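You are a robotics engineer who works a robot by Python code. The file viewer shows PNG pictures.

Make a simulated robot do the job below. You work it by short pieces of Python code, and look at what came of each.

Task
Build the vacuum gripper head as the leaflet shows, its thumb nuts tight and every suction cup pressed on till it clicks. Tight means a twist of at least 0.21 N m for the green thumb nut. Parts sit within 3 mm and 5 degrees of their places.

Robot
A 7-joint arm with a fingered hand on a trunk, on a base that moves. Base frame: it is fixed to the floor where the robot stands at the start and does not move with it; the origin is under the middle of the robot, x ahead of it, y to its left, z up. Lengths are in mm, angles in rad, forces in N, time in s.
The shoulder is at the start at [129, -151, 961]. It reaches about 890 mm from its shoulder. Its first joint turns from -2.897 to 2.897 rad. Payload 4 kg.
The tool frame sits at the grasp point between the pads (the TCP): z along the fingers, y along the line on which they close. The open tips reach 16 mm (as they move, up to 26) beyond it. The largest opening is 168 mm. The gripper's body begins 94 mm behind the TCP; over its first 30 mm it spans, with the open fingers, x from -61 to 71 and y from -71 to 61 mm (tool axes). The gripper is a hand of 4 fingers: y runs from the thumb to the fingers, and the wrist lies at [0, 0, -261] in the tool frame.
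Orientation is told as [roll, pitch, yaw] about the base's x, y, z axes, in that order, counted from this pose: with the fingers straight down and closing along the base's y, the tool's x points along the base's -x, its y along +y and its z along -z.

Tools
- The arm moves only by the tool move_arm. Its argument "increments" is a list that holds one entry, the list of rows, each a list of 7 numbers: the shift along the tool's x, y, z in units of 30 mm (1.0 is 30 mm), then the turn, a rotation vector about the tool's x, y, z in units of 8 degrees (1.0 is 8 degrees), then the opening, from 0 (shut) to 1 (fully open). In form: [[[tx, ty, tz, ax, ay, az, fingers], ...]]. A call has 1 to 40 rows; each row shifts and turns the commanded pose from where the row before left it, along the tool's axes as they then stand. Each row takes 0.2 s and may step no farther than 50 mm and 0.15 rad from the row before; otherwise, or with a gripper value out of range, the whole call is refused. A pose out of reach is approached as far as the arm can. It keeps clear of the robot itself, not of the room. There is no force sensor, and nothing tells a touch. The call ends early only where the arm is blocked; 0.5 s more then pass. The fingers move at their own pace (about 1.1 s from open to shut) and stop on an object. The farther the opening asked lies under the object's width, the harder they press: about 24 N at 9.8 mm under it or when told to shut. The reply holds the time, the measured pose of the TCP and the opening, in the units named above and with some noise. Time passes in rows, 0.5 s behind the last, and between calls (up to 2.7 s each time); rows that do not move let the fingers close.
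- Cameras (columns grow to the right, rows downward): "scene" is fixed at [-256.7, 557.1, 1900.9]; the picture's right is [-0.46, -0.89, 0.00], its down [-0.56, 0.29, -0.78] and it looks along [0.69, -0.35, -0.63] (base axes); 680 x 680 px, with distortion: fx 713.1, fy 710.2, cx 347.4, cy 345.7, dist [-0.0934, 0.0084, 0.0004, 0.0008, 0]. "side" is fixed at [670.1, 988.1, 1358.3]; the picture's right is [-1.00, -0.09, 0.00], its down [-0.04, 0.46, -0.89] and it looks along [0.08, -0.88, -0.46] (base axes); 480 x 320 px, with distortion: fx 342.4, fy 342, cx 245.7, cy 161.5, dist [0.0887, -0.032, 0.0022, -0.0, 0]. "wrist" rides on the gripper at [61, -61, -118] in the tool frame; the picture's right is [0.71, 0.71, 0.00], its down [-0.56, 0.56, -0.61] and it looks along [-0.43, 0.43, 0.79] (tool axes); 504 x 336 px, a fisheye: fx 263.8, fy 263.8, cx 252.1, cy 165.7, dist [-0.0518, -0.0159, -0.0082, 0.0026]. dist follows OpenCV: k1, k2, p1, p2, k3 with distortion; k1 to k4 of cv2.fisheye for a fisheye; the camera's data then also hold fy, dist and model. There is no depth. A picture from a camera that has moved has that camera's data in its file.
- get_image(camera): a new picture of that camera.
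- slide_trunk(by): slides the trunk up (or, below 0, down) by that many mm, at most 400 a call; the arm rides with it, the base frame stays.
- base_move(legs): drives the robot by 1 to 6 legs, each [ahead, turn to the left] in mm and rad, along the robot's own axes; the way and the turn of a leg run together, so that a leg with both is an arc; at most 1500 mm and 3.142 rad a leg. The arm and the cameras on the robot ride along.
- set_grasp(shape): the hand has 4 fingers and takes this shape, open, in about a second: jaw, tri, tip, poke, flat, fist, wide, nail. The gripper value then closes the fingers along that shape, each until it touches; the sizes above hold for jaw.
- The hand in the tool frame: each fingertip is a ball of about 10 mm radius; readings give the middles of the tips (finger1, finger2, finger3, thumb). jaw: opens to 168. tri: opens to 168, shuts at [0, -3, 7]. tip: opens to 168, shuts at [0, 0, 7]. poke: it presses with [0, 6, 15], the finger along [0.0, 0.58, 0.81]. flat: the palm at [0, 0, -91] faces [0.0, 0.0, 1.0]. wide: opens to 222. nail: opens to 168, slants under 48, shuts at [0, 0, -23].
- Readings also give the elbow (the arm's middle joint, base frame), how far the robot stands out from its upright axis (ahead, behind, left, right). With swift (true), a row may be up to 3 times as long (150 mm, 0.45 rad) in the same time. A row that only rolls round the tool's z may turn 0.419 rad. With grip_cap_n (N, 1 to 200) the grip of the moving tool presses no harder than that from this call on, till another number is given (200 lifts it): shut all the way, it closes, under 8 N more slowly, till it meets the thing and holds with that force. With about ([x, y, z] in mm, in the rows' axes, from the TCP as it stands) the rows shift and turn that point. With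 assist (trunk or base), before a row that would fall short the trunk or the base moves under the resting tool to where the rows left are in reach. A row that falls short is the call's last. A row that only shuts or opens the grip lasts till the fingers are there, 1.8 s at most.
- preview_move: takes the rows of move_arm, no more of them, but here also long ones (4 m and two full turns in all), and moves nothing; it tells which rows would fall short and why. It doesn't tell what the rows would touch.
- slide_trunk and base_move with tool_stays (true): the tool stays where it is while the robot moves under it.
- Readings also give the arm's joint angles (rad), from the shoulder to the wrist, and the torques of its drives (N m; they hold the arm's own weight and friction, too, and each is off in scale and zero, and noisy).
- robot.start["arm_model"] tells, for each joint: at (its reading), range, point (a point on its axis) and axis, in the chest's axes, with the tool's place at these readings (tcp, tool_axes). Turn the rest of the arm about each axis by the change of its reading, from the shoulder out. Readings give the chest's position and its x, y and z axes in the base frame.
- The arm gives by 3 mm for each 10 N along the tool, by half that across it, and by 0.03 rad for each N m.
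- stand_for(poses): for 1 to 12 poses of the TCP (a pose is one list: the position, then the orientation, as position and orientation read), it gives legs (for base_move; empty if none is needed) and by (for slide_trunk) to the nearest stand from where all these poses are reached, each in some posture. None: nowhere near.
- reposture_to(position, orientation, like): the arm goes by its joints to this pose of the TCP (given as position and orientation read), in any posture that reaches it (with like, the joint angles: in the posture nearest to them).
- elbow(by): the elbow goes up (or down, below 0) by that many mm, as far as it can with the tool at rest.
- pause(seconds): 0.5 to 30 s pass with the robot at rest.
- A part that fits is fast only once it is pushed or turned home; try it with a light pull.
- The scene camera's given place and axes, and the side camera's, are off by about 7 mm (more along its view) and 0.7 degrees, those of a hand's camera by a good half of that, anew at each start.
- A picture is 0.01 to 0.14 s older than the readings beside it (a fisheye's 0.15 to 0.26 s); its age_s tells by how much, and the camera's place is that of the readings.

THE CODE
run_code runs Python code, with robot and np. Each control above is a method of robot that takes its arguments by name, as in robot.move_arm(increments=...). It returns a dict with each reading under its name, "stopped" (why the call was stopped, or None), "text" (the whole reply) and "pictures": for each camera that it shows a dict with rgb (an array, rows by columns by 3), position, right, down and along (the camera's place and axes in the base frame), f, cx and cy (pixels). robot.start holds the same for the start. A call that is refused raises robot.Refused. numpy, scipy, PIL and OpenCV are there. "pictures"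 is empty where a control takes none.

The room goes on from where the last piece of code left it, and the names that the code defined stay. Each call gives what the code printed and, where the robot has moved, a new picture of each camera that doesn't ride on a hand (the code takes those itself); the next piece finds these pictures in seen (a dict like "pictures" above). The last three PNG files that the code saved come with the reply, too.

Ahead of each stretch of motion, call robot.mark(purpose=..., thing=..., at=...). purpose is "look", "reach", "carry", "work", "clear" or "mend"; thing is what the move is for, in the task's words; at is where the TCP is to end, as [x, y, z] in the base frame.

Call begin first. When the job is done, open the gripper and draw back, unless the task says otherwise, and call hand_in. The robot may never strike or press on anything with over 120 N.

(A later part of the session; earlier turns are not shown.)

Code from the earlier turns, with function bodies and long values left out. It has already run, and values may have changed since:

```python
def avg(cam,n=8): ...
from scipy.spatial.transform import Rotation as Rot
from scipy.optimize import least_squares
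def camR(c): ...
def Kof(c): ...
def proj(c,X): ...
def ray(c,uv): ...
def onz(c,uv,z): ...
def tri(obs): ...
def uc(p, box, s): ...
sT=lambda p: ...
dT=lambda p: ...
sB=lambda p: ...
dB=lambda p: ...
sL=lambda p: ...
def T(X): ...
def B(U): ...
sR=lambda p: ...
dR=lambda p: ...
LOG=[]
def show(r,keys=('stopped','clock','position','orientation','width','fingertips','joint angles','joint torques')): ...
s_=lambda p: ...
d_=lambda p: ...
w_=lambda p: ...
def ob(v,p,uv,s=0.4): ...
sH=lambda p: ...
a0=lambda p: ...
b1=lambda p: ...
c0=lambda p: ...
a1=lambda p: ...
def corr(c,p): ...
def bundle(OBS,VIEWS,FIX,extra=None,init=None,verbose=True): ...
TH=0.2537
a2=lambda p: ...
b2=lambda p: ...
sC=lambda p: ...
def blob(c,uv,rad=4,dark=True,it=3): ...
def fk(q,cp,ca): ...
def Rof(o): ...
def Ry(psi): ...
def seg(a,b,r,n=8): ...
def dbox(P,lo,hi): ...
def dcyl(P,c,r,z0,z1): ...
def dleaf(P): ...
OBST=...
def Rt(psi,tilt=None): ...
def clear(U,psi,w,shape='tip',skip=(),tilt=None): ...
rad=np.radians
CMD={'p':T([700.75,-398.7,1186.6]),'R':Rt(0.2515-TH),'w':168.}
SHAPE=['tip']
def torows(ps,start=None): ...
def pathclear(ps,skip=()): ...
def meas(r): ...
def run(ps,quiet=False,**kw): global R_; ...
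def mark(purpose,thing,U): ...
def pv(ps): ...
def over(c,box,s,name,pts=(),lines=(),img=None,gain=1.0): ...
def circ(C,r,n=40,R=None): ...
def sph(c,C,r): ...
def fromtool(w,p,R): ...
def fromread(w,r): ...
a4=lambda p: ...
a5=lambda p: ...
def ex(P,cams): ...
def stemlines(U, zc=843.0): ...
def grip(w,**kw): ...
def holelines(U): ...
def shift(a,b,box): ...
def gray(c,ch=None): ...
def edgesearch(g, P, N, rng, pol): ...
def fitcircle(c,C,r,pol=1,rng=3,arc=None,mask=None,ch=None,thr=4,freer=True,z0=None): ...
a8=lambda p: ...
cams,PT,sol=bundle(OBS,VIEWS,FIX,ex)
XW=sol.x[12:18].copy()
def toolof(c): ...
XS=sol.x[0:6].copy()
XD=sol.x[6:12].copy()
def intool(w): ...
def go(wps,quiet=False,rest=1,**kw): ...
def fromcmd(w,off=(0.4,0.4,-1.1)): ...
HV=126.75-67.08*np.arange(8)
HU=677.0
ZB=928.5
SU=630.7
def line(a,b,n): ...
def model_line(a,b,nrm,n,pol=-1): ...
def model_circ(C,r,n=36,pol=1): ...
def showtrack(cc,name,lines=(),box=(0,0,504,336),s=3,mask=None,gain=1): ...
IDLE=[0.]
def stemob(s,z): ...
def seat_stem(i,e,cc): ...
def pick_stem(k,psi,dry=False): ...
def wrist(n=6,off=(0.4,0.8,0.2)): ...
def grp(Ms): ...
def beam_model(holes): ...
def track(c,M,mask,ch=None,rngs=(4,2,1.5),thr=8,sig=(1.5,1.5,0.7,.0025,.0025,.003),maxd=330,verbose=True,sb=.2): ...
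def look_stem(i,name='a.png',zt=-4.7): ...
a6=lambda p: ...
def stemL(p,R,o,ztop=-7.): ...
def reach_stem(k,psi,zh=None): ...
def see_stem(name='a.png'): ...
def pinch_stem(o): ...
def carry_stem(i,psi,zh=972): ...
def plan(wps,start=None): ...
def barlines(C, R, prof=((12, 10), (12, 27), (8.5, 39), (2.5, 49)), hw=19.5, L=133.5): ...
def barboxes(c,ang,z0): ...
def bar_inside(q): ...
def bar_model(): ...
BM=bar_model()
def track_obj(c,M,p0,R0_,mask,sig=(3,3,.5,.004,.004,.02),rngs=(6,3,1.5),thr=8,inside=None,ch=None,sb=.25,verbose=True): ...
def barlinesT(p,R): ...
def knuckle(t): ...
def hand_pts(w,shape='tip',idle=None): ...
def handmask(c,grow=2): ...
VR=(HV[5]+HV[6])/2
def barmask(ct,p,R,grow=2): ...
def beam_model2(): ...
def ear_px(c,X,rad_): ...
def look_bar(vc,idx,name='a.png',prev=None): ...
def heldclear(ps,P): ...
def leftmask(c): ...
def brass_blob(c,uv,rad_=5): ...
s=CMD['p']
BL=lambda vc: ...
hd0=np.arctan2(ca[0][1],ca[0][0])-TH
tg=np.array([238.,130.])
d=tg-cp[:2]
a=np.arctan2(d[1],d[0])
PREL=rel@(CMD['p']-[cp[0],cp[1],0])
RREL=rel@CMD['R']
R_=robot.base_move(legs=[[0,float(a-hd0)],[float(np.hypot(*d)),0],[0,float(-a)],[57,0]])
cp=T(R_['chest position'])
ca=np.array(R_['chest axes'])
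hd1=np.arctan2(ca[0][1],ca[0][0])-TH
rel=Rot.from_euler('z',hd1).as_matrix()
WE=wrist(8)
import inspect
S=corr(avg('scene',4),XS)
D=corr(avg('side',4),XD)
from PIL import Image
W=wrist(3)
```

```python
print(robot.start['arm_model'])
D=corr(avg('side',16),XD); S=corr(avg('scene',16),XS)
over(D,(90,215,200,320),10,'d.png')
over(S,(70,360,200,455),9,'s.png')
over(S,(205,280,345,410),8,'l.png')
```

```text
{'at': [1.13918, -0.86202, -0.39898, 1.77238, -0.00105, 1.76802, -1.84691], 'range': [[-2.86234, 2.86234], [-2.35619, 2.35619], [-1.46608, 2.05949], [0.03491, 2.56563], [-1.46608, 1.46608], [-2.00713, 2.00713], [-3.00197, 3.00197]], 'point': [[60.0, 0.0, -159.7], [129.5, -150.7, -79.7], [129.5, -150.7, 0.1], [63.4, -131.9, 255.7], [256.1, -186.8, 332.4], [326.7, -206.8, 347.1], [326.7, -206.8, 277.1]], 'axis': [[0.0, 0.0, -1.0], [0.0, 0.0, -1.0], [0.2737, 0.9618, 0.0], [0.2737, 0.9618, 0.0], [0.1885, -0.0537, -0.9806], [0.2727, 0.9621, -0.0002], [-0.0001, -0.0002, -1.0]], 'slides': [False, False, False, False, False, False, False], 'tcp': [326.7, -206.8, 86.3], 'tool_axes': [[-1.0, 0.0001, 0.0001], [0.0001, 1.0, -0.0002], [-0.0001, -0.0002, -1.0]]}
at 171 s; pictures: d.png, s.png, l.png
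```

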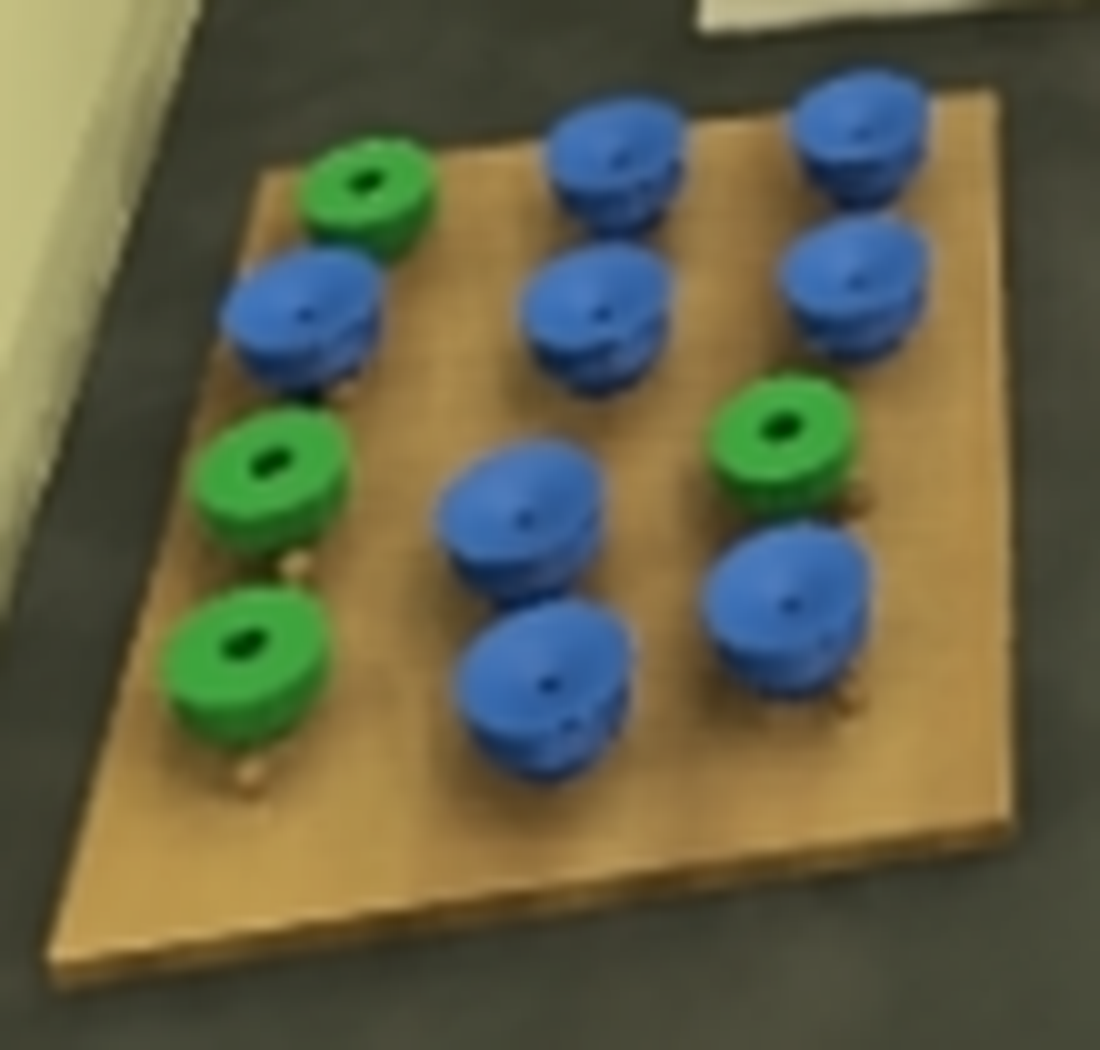

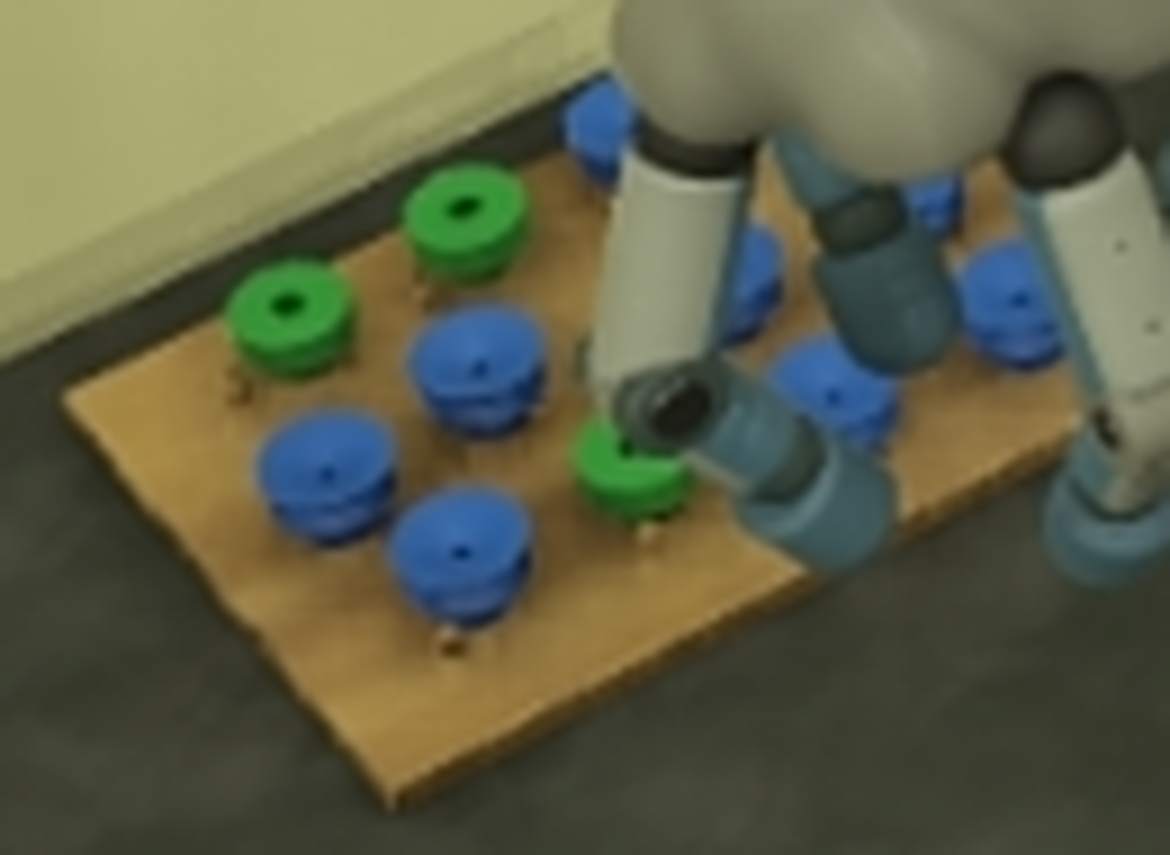

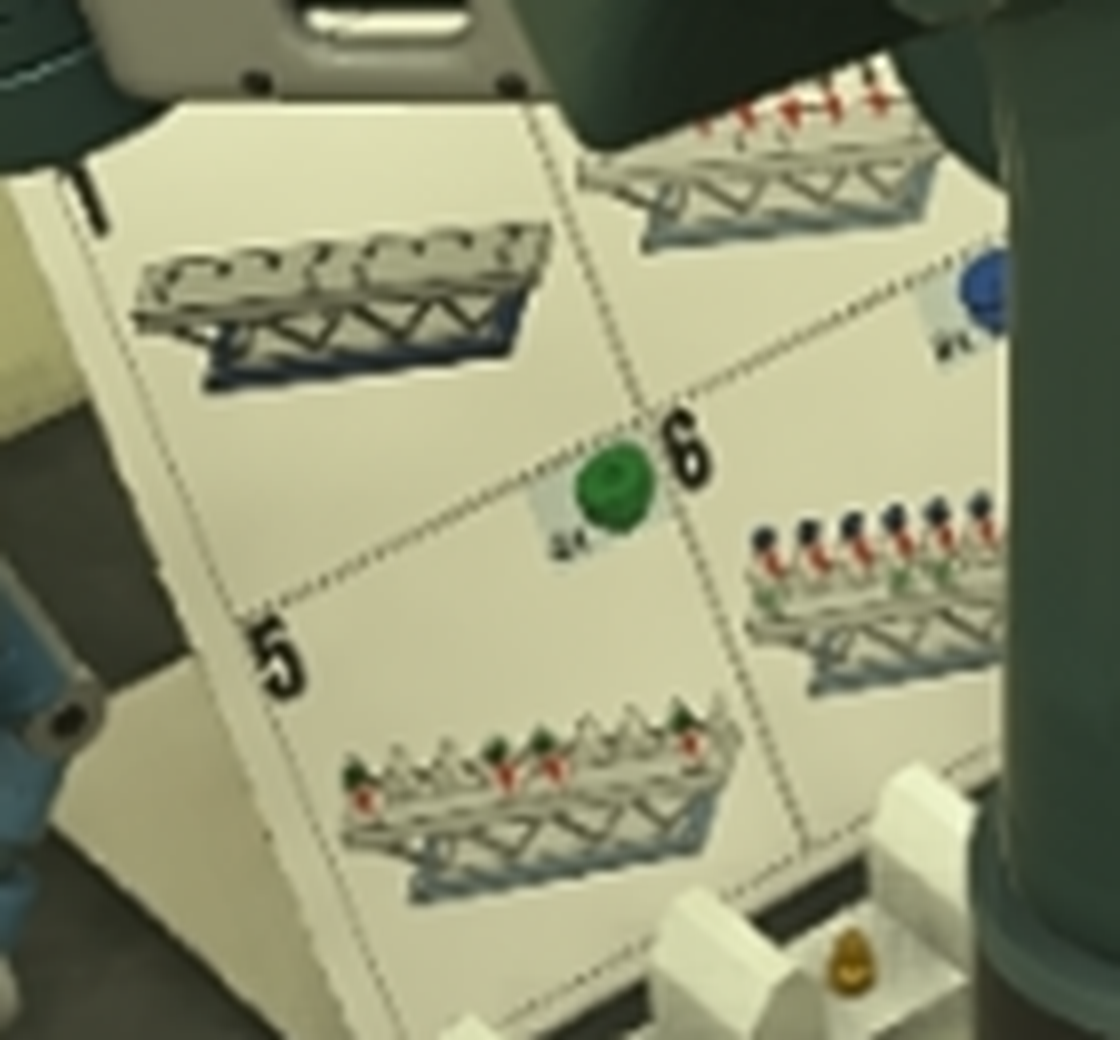

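```python
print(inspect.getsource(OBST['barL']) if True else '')
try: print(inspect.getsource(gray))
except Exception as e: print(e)
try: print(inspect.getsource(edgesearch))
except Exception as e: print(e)
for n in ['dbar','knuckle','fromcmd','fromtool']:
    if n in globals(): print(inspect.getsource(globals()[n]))
print(np.round(BM[::40,:3],1).tolist()[:3], BM.shape)
PP={k:T(PT[k]) for k in ['g1','g2','g3','g4']+['c%d'%i for i in range(1,9)]}
L=[circ(B([p[0],p[1],844.6 if k[0]=='g' else 849]),15.5 if k[0]=='g' else 16.5) for k,p in PP.items()]
over(D,(90,215,200,320),10,'d.png',lines=L)
over(S,(70,360,200,455),9,'s.png',lines=L)
```

```text
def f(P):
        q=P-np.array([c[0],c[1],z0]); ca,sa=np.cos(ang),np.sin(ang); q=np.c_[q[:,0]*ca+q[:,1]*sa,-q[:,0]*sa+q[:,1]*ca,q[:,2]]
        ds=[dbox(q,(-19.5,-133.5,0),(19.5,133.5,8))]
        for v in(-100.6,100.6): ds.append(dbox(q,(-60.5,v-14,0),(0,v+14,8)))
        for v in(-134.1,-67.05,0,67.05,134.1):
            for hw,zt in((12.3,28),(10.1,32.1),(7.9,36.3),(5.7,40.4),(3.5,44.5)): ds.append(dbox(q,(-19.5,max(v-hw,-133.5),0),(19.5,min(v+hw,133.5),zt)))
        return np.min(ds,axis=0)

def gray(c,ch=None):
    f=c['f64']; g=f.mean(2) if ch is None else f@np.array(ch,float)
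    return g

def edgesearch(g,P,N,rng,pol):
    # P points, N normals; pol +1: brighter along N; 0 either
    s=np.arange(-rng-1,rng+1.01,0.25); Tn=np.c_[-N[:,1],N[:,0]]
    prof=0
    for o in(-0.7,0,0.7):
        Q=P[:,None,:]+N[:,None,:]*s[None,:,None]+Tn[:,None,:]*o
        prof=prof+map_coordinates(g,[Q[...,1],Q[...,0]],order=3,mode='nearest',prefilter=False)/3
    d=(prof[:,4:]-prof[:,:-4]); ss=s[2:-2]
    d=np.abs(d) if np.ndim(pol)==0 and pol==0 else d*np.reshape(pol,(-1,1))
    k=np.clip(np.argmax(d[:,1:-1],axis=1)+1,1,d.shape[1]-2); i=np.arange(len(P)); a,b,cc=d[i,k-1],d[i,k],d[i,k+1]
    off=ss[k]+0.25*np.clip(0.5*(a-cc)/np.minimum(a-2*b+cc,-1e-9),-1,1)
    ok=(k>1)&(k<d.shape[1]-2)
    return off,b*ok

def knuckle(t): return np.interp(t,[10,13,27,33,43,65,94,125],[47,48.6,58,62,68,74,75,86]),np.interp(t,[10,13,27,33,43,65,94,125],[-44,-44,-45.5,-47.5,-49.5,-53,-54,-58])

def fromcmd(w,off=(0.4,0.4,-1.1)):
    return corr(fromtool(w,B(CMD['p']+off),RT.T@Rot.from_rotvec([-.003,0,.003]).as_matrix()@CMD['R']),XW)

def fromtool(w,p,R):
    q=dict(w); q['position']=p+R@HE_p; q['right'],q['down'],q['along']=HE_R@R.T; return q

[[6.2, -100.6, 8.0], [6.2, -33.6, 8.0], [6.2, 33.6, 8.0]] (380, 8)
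at 171 s; pictures: d.png, s.png
```

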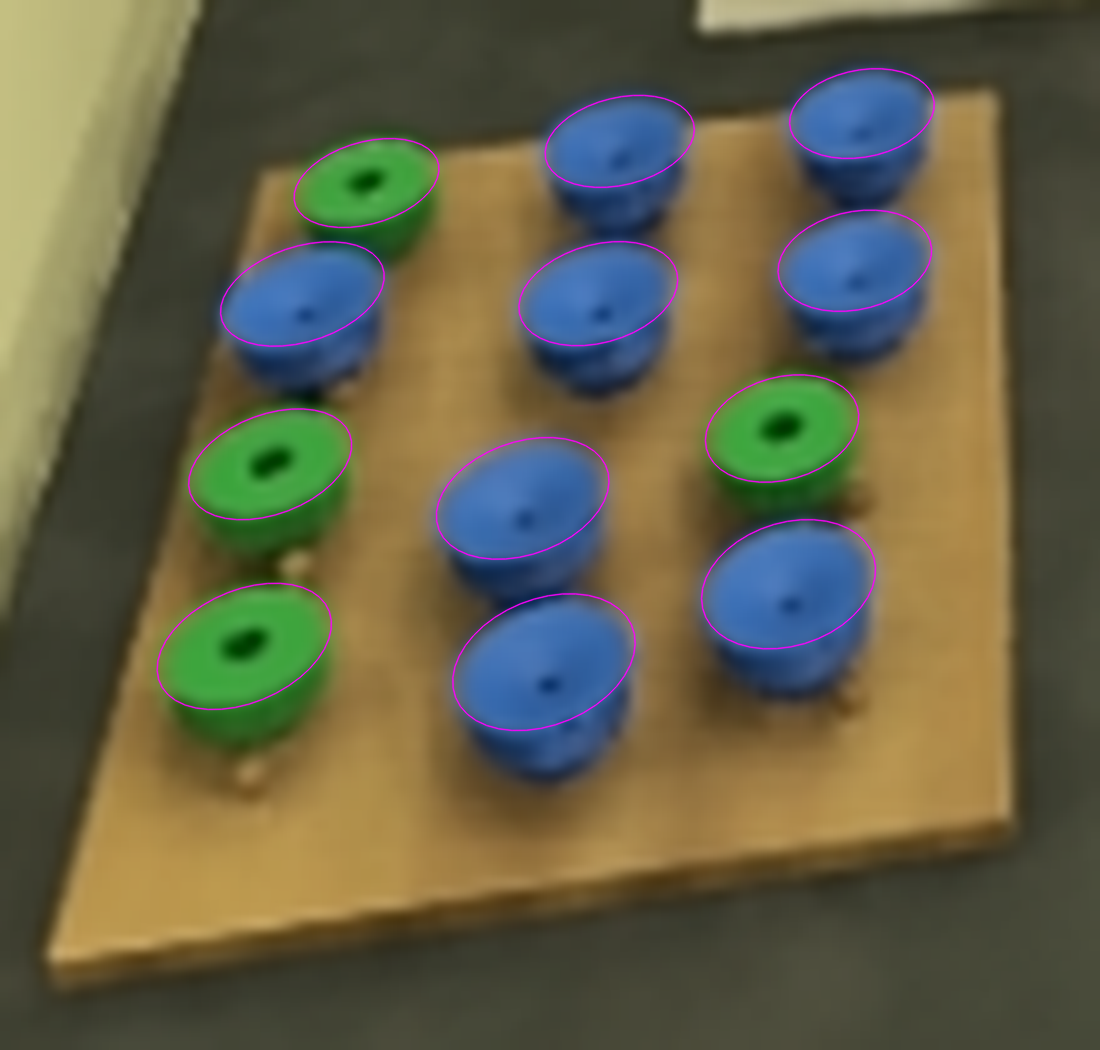

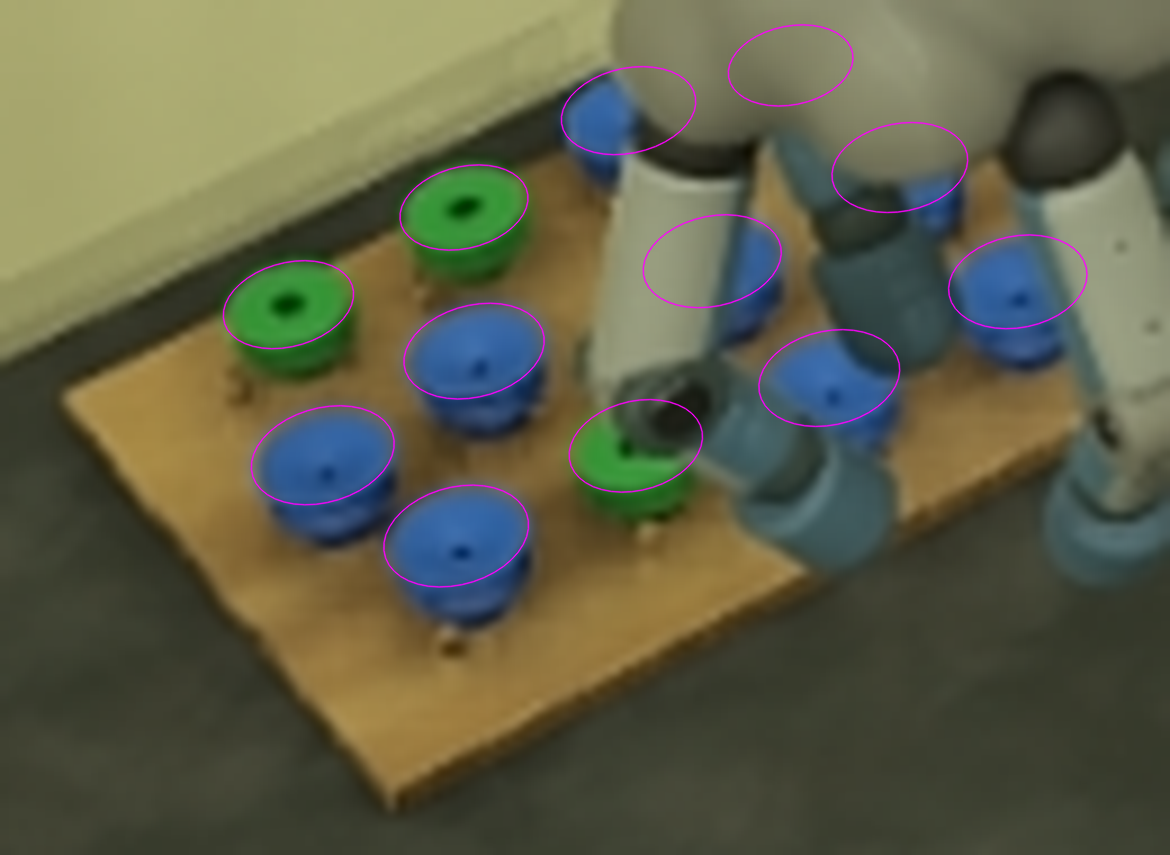

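```python
def mkcyl(c,r,z0,z1): return lambda P: dcyl(P,c,r,z0,z1)
for k,p in PP.items():
    OBST[k]=mkcyl(p[:2],15 if k[0]=='g' else 16,826,844.6 if k[0]=='g' else 848)
OBST['tray']=lambda P: dbox(P,(927,91,800),(1097,312,826))
def clr(U,R,w,shape=None,skip=(),top=3):
    h=hand_pts(w,shape or SHAPE[0]); P=np.array(U,float)+h[:,:3]@R.T
    d={k:round(float((f(P)-h[:,3]).min()),1) for k,f in OBST.items() if k not in skip}; return sorted(d.items(),key=lambda x:x[1])[:top]
for a in range(-64,-40,3):
    print(a,[clr([*PP['g4'][:2],848],Rt(rad(a)),w,skip=('g4','tray'),top=2) for w in (30,36)])
ps=plan([dict(p=[800,238,1040],psi=rad(-140),b=60),dict(p=[971,221,895],psi=rad(-52),w=37)])
pv(ps)
for i in (0,3,4,7):
  for z in (972,):
    for a in (110,30,-60):
        ps=[dict(p=np.array([SU,HV[i],1060.]),R=Rt(rad(a)),w=30),dict(p=np.array([SU,HV[i],z]),R=Rt(rad(a)),w=30)]
        print(i,a,robot.preview_move(increments=[torows(ps)])['text'][:300])
```

```text
-64 [[('c2', -5.0), ('c6', -4.6)], [('c2', -7.4), ('c6', -6.2)]]
-61 [[('c2', -4.4), ('c6', -3.4)], [('c2', -6.7), ('c6', -4.8)]]
-58 [[('c2', -3.7), ('c6', -2.1)], [('c2', -5.8), ('c6', -3.4)]]
-55 [[('c2', -2.8), ('c6', -0.8)], [('c2', -4.8), ('c6', -1.9)]]
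-52 [[('c2', -1.8), ('c7', -0.1)], [('c2', -3.6), ('c3', -0.9)]]
-49 [[('c7', -1.5), ('c2', -0.7)], [('c7', -2.4), ('c2', -2.3)]]
-46 [[('c7', -2.9), ('c2', 0.6)], [('c7', -4.0), ('c3', -1.1)]]
-43 [[('c7', -4.2), ('c2', 1.8)], [('c7', -5.4), ('c3', -0.9)]]
18 (30.9, 'c2', 17) every row is in reach
fingertips at the last pose, as now bent (base frame): [[857.0, 475.0, 889.0], [905.0, 481.0, 890.0], [911.0, 433.0, 889.0], [864.0, 427.0, 890.0]]
0 110 every row is in reach
fingertips at the last pose, as now bent (base frame): [[597.0, 250.0, 966.0], [550.0, 259.0, 967.0], [559.0, 306.0, 966.0], [606.0, 297.0, 967.0]]
0 30 would fall short: row 1, 2 (row 1: joint 7 at its end (1 is at the shoulder); short by 36.0 mm and 0.681 rad; another posture of the arm reaches the last pose; with assist the robot looks for a place from which the rows are in reach)
fingertips at the last pose, as now bent (base frame): [[554.0, 25
0 -60 every row is in reach
fingertips at the last pose, as now bent (base frame): [[554.0, 303.0, 966.0], [603.0, 302.0, 967.0], [602.0, 254.0, 966.0], [554.0, 254.0, 967.0]]
3 110 every row is in reach
fingertips at the last pose, as now bent (base frame): [[647.0, 55.0, 966.0], [600.0, 64.0, 967.0], [609.0, 111.0, 966.0], [656.0, 103.0, 967.0]]
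3 30 would fall short: row 1, 2 (row 1: joint 7 at its end (1 is at the shoulder); short by 5.0 mm and 0.052 rad; another posture of the arm reaches the last pose; with assist the robot looks for a place from which the rows are in reach)
fingertips at the last pose, as now bent (base frame): [[604.0, 60.
3 -60 every row is in reach
fingertips at the last pose, as now bent (base frame): [[604.0, 108.0, 966.0], [653.0, 107.0, 967.0], [652.0, 59.0, 966.0], [604.0, 60.0, 967.0]]
4 110 every row is in reach
fingertips at the last pose, as now bent (base frame): [[664.0, -10.0, 966.0], [617.0, -1.0, 967.0], [626.0, 46.0, 966.0], [673.0, 38.0, 967.0]]
4 30 every row is in reach
fingertips at the last pose, as now bent (base frame): [[621.0, -5.0, 966.0], [621.0, 43.0, 967.0], [669.0, 42.0, 966.0], [669.0, -6.0, 967.0]]
4 -60 every row is in reach
fingertips at the last pose, as now bent (base frame): [[621.0, 43.0, 966.0], [669.0, 42.0, 967.0], [669.0, -6.0, 966.0], [621.0, -5.0, 967.0]]
7 110 every row is in reach
fingertips at the last pose, as now bent (base frame): [[714.0, -205.0, 967.0], [667.0, -196.0, 968.0], [676.0, -149.0, 967.0], [723.0, -157.0, 968.0]]
7 30 every row is in reach
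fingertips at the last pose, as now bent (base frame): [[671.0, -200.0, 967.0], [671.0, -152.0, 968.0], [719.0, -153.0, 967.0], [719.0, -201.0, 968.0]]
7 -60 every row is in reach
fingertips at the last pose, as now bent (base frame): [[671.0, -152.0, 967.0], [719.0, -153.0, 968.0], [719.0, -201.0, 967.0], [671.0, -200.0, 968.0]]
at 171 s; pictures: scene, side
```

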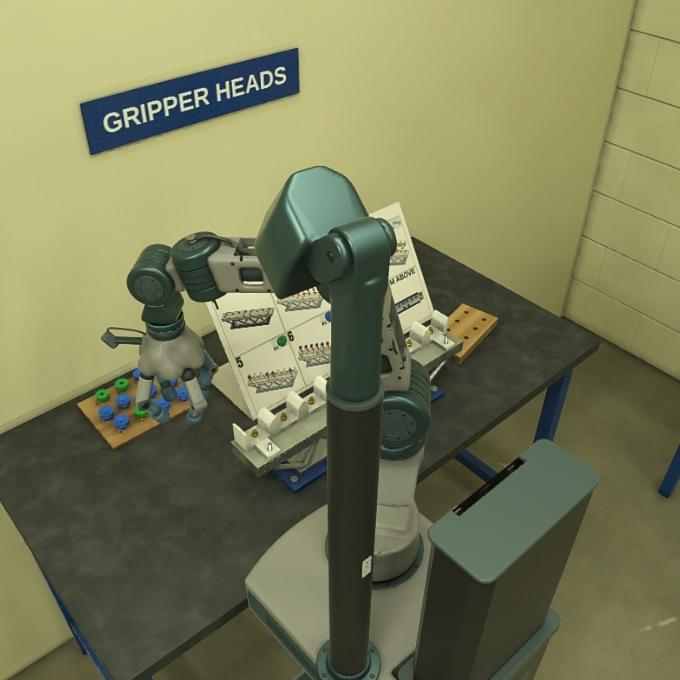

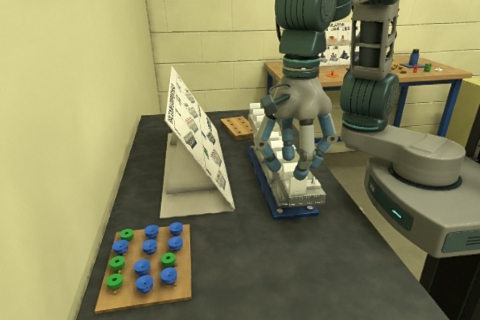

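```python
mark('reach','green thumb nut',[971,221,848.5])
go([dict(p=[800,238,1040],psi=rad(-140),b=60,om=.148),dict(p=[971,221,893],psi=rad(-50),w=36,om=.148)])
W=wrist(8)
L=[circ(B([p[0],p[1],844.6 if k[0]=='g' else 848]),15 if k[0]=='g' else 16) for k,p in PP.items()]
over(W,(100,40,400,280),4.5,'w.png',lines=L)
over(W,(0,0,504,336),3,'w2.png')
```

```text
t=174.5 rows=18 cmd=[971. 221. 893.] err=[-0.78 -5.2   1.4 ] rot=[3.58 0.4  0.96] w=35.7 tips=[[27.6, 0.6, 6.7], [0.1, 26.7, 6.2], [-28.1, -0.2, 6.0], [-0.8, -27.1, 6.8]] q=[0.618, -0.979, 0.956, 0.983, -0.009, 1.203, -0.325] tq=[-0.21, -0.64, -17.86, -6.54, -0.16, -0.03, 0.04] trunk=4.0
at 174 s; pictures: scene, side, w.png, w2.png
```

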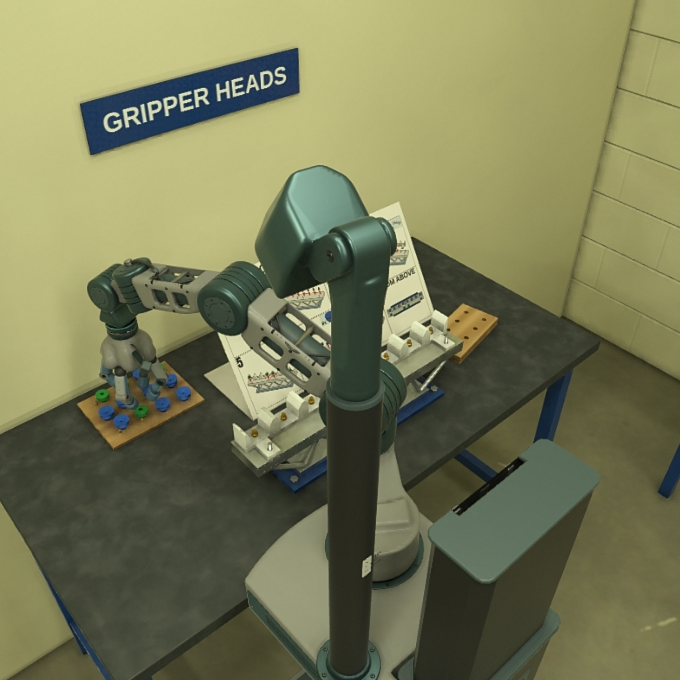

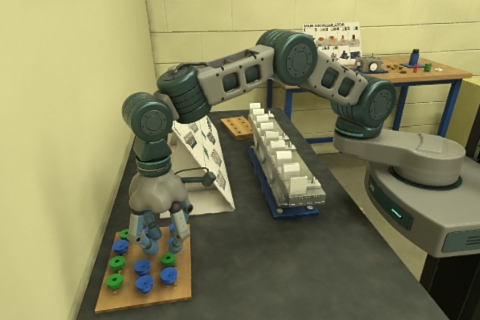

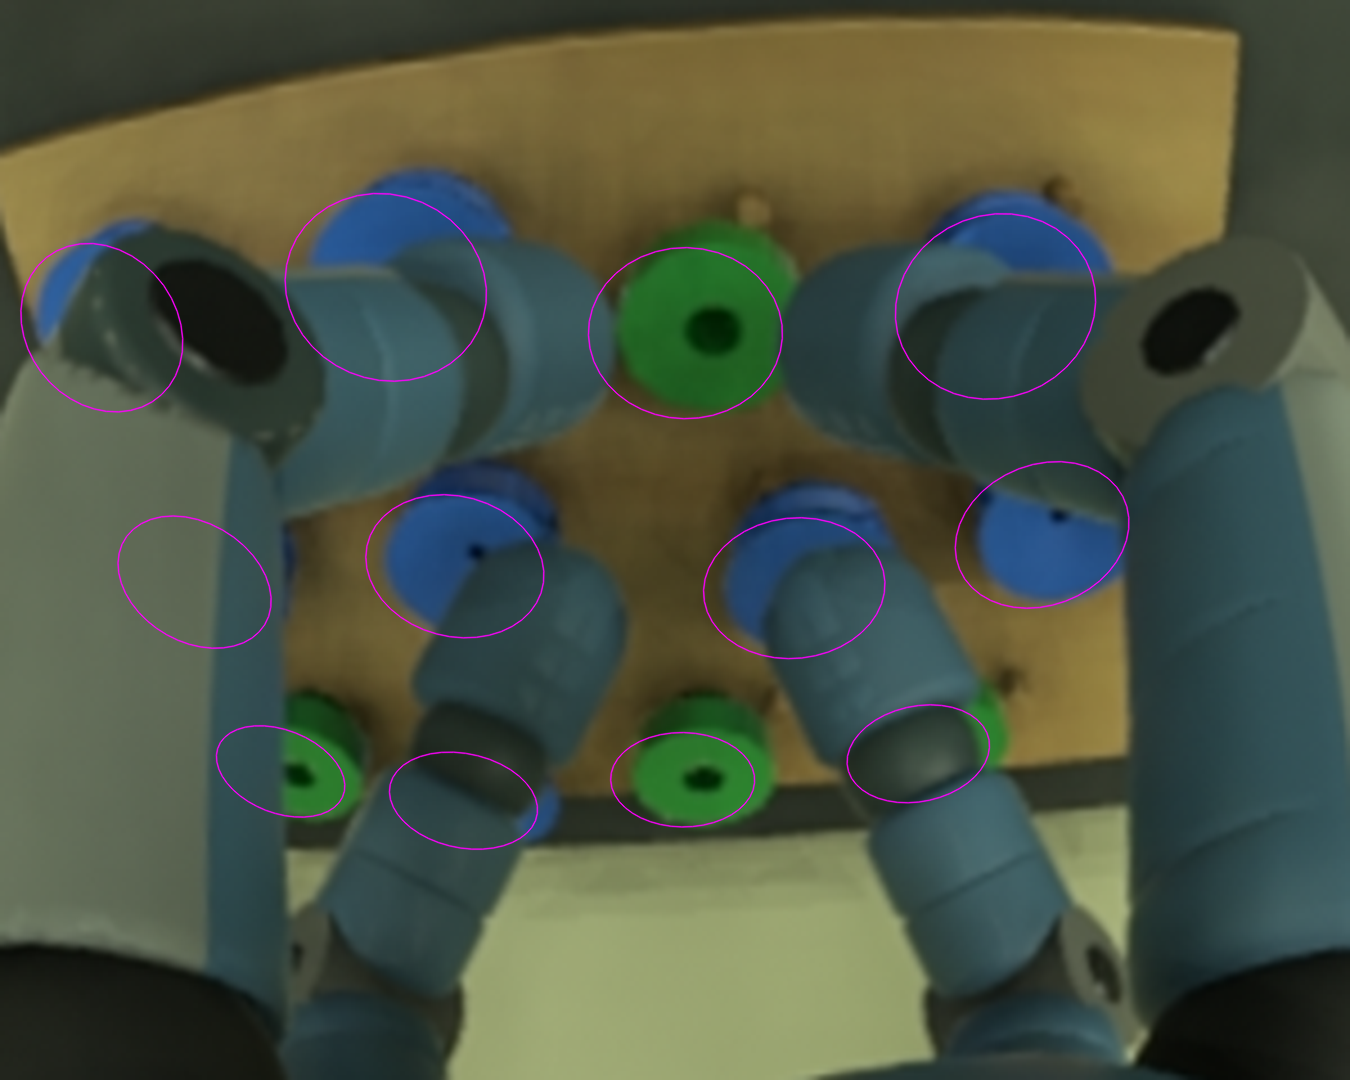

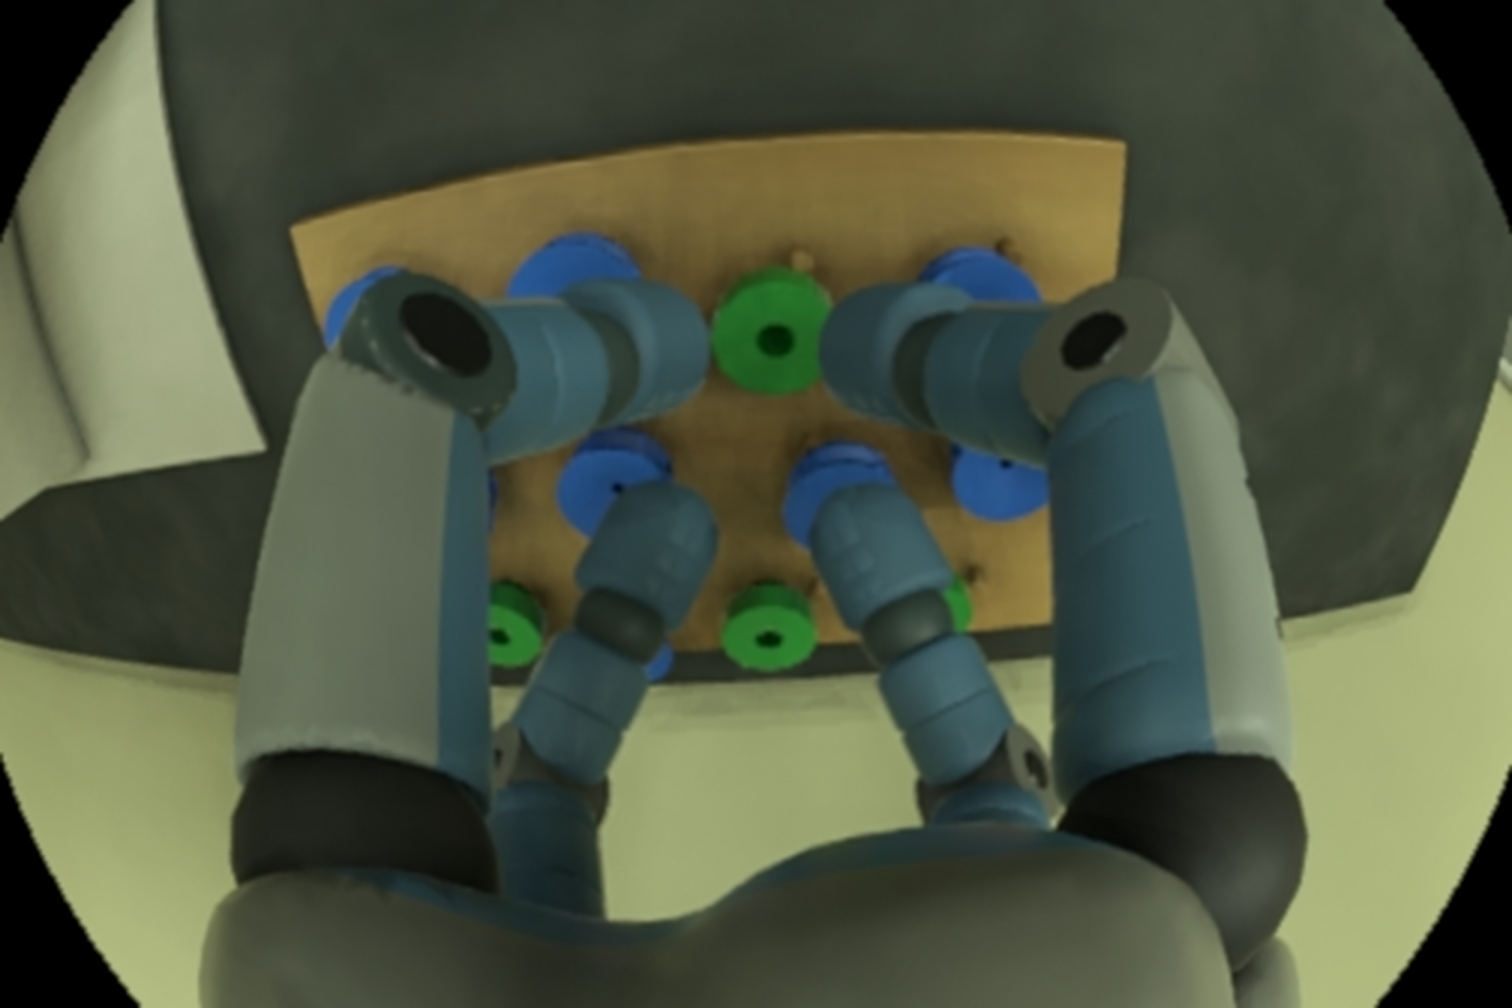

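```python
mask=handmask(W,1)
res={}
for k in ('g4','g2','g3'):
    C0=B([PP[k][0]-0.8,PP[k][1]+4.5,844.6])
    f=fitcircle(W,C0,4,pol=1,rng=3,ch=(0,1,0)); print(k,'hole',None if f is None else (T(f['C'])-PP[k],f['r'],f['n'],f['rms']))
    res[k]=f
    f2=fitcircle(W,f['C'],15,pol=1,rng=3,ch=(1,-.8,0),mask=mask,arc=[(0,180)]); print(k,'rim',None if f2 is None else (T(f2['C'])-PP[k],f2['r'],f2['n'],f2['rms']))
obs={k:res[k]['uv'] for k in res}; X3={k:np.r_[PP[k][:2],844.6] for k in res}
for k,uv in (('c3',(100+476/4.5,40+551/4.5)),('c1',(100+1059/4.5,40+516/4.5))):
    obs[k]=np.array(blob(W,np.array(uv)-.4,rad=3)); X3[k]=PP[k]
print(obs)
def campose(c,x):
    p0,R0=toolof(c); return corr(fromtool(c,p0+B(x[:3]),Rot.from_rotvec(B(x[3:6])).as_matrix()@R0),XW)
f=lambda x:np.r_[np.concatenate([proj(campose(W,x),B(X3[k]))[0]-obs[k] for k in obs])/0.7,x[3:]/0.004,x[:3]/5]
s=least_squares(f,np.zeros(6),x_scale=[1,1,1,.003,.003,.003]); print(s.x,s.fun)
Wc=campose(W,s.x); print('tool',T(toolof(Wc)[0]), 'read',meas(R_)[0])
L=[circ(B([p[0],p[1],844.6 if k[0]=='g' else 848]),15 if k[0]=='g' else 16) for k,p in PP.items()]
L+=[(circ(B([*PP[k][:2],835.6]),15),(255,255,0)) for k in('g4','g2','g3')]
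over(Wc,(150,60,360,240),6.5,'w.png',lines=L,gain=1.3)
for i in range(3): print(meas(robot.get_image(camera='wrist'))[0] if 'position' in robot.get_image(camera='wrist') else None)
```

```text
g4 hole (array([-0.48,  4.37,  0.01]), np.float64(4.173068662981428), 72, 0.076440844059711)
g4 rim (array([-0.54,  4.22,  0.01]), np.float64(14.560843173862565), 16, 0.08314241141055373)
g2 hole (array([-0.36,  4.39, -0.02]), np.float64(3.804426236952507), 72, 0.07551756961582509)
g2 rim (array([-0.69,  4.4 , -0.02]), np.float64(14.557434138930933), 37, 0.04989486653552022)
g3 hole (array([ 0.84,  4.39, -0.08]), np.float64(3.472107105520715), 72, 0.15684771874221137)
g3 rim None
{'g4': array([258.04, 113.17]), 'g2': array([255.84, 212.79]), 'g3': array([165.91, 211.9 ]), 'c3': array([205.8 , 162.55]), 'c1': array([334.89, 154.08])}
[ 0.44 -4.24 -0.06  0.    0.   -0.  ] [-0.46  0.18  0.02  0.08 -0.53 -0.68  0.54 -0.37  0.33  0.69  0.49  0.12 -0.64  0.09 -0.85 -0.01]
tool [971.84 217.56 893.14] read [970.22 215.8  894.4 ]
None
None
None
at 174 s; pictures: w.png
```

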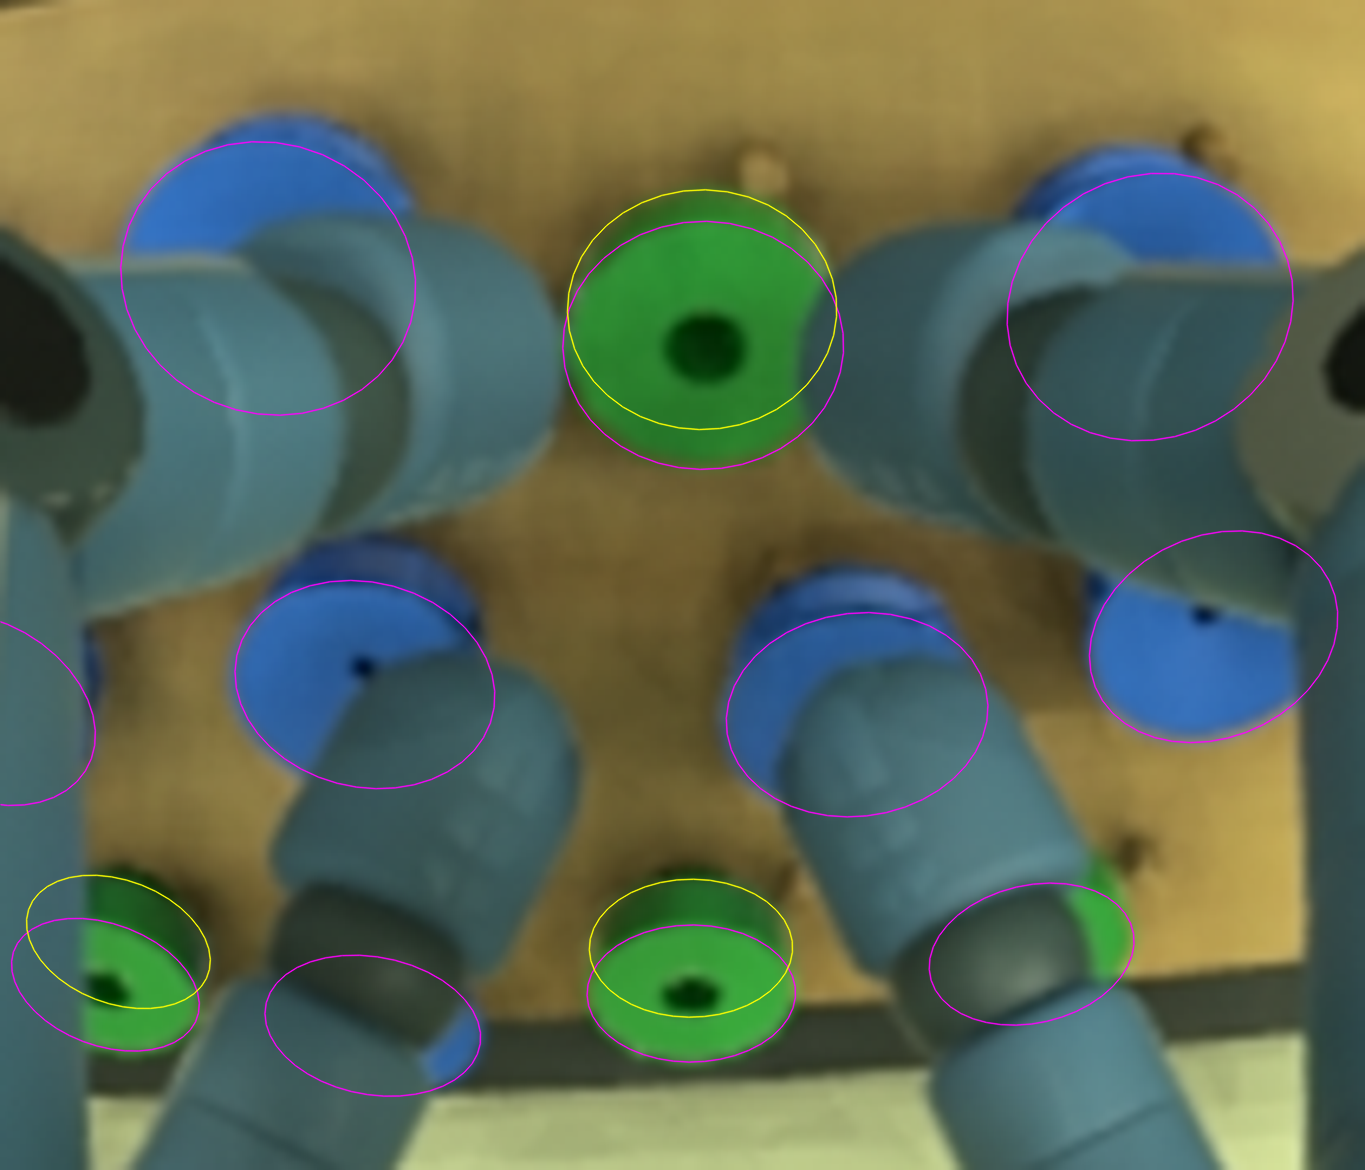

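```python
CMD['p']=CMD['p']+np.array([0.44,-4.24,0])
OFF=np.array([.4,.8,.2])
NR=14.57
def nut_tool(W,guess,zt,verbose=True,name=None):
    # nut centre in the tool frame, top face assumed square to the tool at z=zt
    ct=intool(W['raw']); m=handmask(W,1)
    C=np.array([guess[0],guess[1],zt])
    f=fitcircle(ct,C,4.1,pol=1,rng=7,ch=(0,1,0),freer=False); f=fitcircle(ct,f['C'],4.1,pol=1,rng=2,ch=(0,1,0))
    g=fitcircle(ct,f['C'],NR,pol=1,rng=3,ch=(1,-.8,0),mask=m,arc=[(0,180)])
    if verbose: print('hole',f['C'],round(f['r'],2),f['n'],'rim',None if g is None else (g['C'],round(g['r'],2),g['n']))
    if name: over(ct,(170,70,340,230),7,name,lines=[circ(f['C'],NR),circ(f['C'],4.1),(circ(f['C']+[0,0,9],NR),(255,255,0))],pts=[[0,0,zt]],gain=1.3)
    return f['C'],g
tg=PP['g4'][:2]+1.0*np.array([np.cos(rad(130)),np.sin(rad(130))])-OFF[:2]
go([dict(p=[*tg,878],b=8),dict(p=[*tg,866])])
W=wrist(8); C,g=nut_tool(W,(0,0),866.2-844.6,name='w.png'); print('nut rel. to tool, table axes',CMD['R']@C)
```

```text
t=175.2 rows=3 cmd=[969.84 220.59 866.  ] err=[0.25 2.26 0.1 ] rot=[ 2.3   1.93 -1.04] w=35.7 tips=[[27.6, 0.6, 6.7], [0.1, 26.7, 6.2], [-28.1, -0.2, 6.0], [-0.8, -27.1, 6.8]] q=[0.614, -0.988, 0.998, 1.002, -0.007, 1.141, -0.314] tq=[-0.59, 0.34, -18.42, -6.8, -0.1, -0.04, 0.01] trunk=4.0
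hole [-1.27 -0.65 21.6 ] 4.12 72 rim (array([-1.3, -0.8, 21.6]), np.float64(14.5), 29)
nut rel. to tool, table axes [  0.32  -1.4  -21.6 ]
at 175 s; pictures: scene, side, w.png
```

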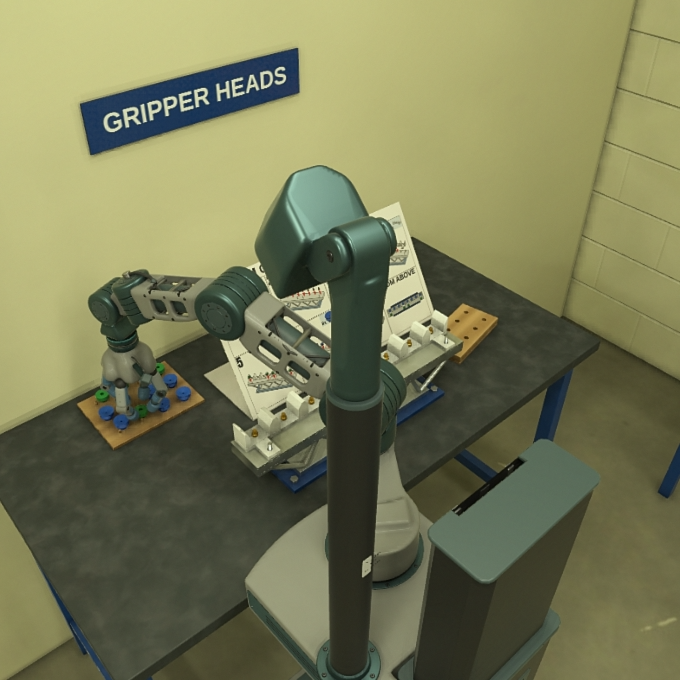

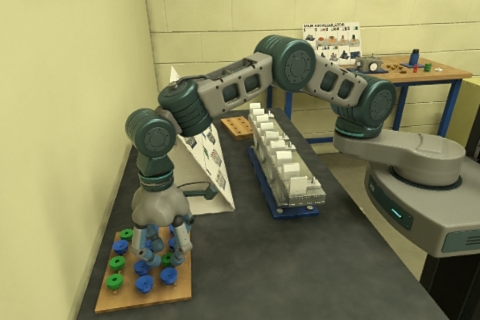

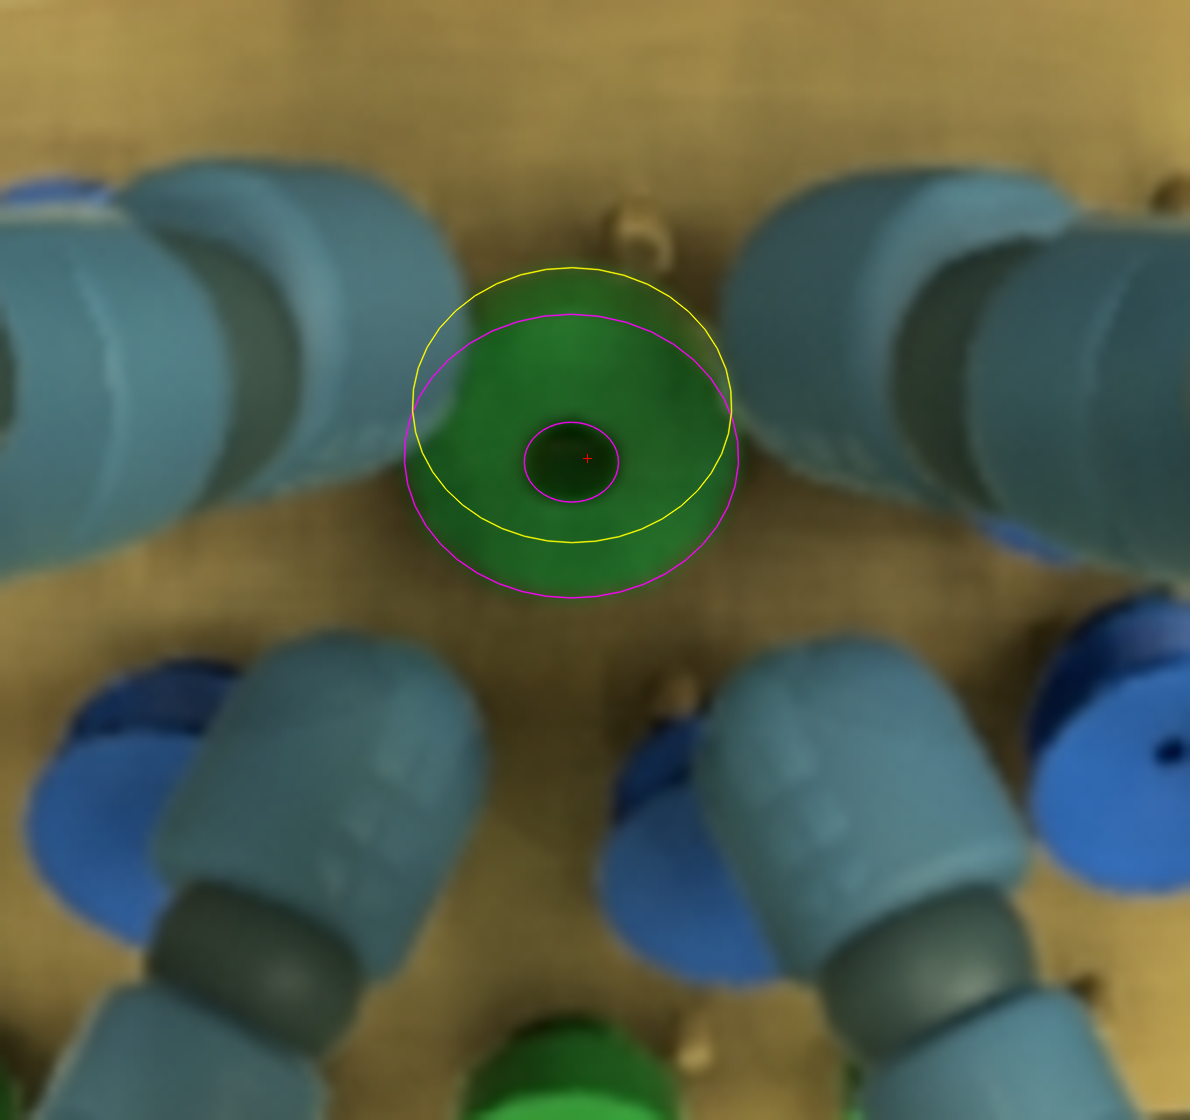

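```python
go([dict(p=[*(tg+[0.1,-0.2]),849],v=9)],rest=0)
W=wrist(6); C,g=nut_tool(W,(-1,-.5),849.2-844.6,name='w0.png')
grip(0,grip_cap_n=12)
W=wrist(6); C,g=nut_tool(W,(-1,-.5),849.2-844.6,name='w.png')
```

```text
t=176.1 rows=2 cmd=[969.94 220.39 849.  ] err=[-0.53 -0.15 -0.1 ] rot=[ 3.58  0.39 -1.04] w=35.7 tips=[[27.6, 0.6, 6.7], [0.1, 26.7, 6.2], [-28.1, -0.2, 6.0], [-0.8, -27.1, 6.8]] q=[0.613, -0.984, 1.028, 1.009, -0.007, 1.103, -0.316] tq=[-0.41, -0.17, -18.45, -6.81, 0.0, -0.05, 0.02] trunk=4.0
hole [-0.26 -0.36  4.6 ] 4.11 72 rim (array([-0.08, -0.72,  4.6 ]), np.float64(14.81), 17)
t=177.6 rows=1 cmd=[969.94 220.39 849.  ] err=[-0.5  -0.06  0.  ] rot=[ 3.58  0.39 -1.04] w=24.6 tips=[[19.7, 0.3, 5.4], [-0.1, 21.7, 6.3], [-21.0, -0.3, 6.4], [0.0, -20.1, 5.0]] q=[0.613, -0.984, 1.028, 1.009, -0.007, 1.103, -0.316] tq=[-0.36, 0.07, -18.44, -6.8, -0.03, 0.05, 0.0] trunk=4.0
hole [-1.44  2.62  4.6 ] 4.24 72 rim None
at 178 s; pictures: scene, side, w0.png, w.png
```

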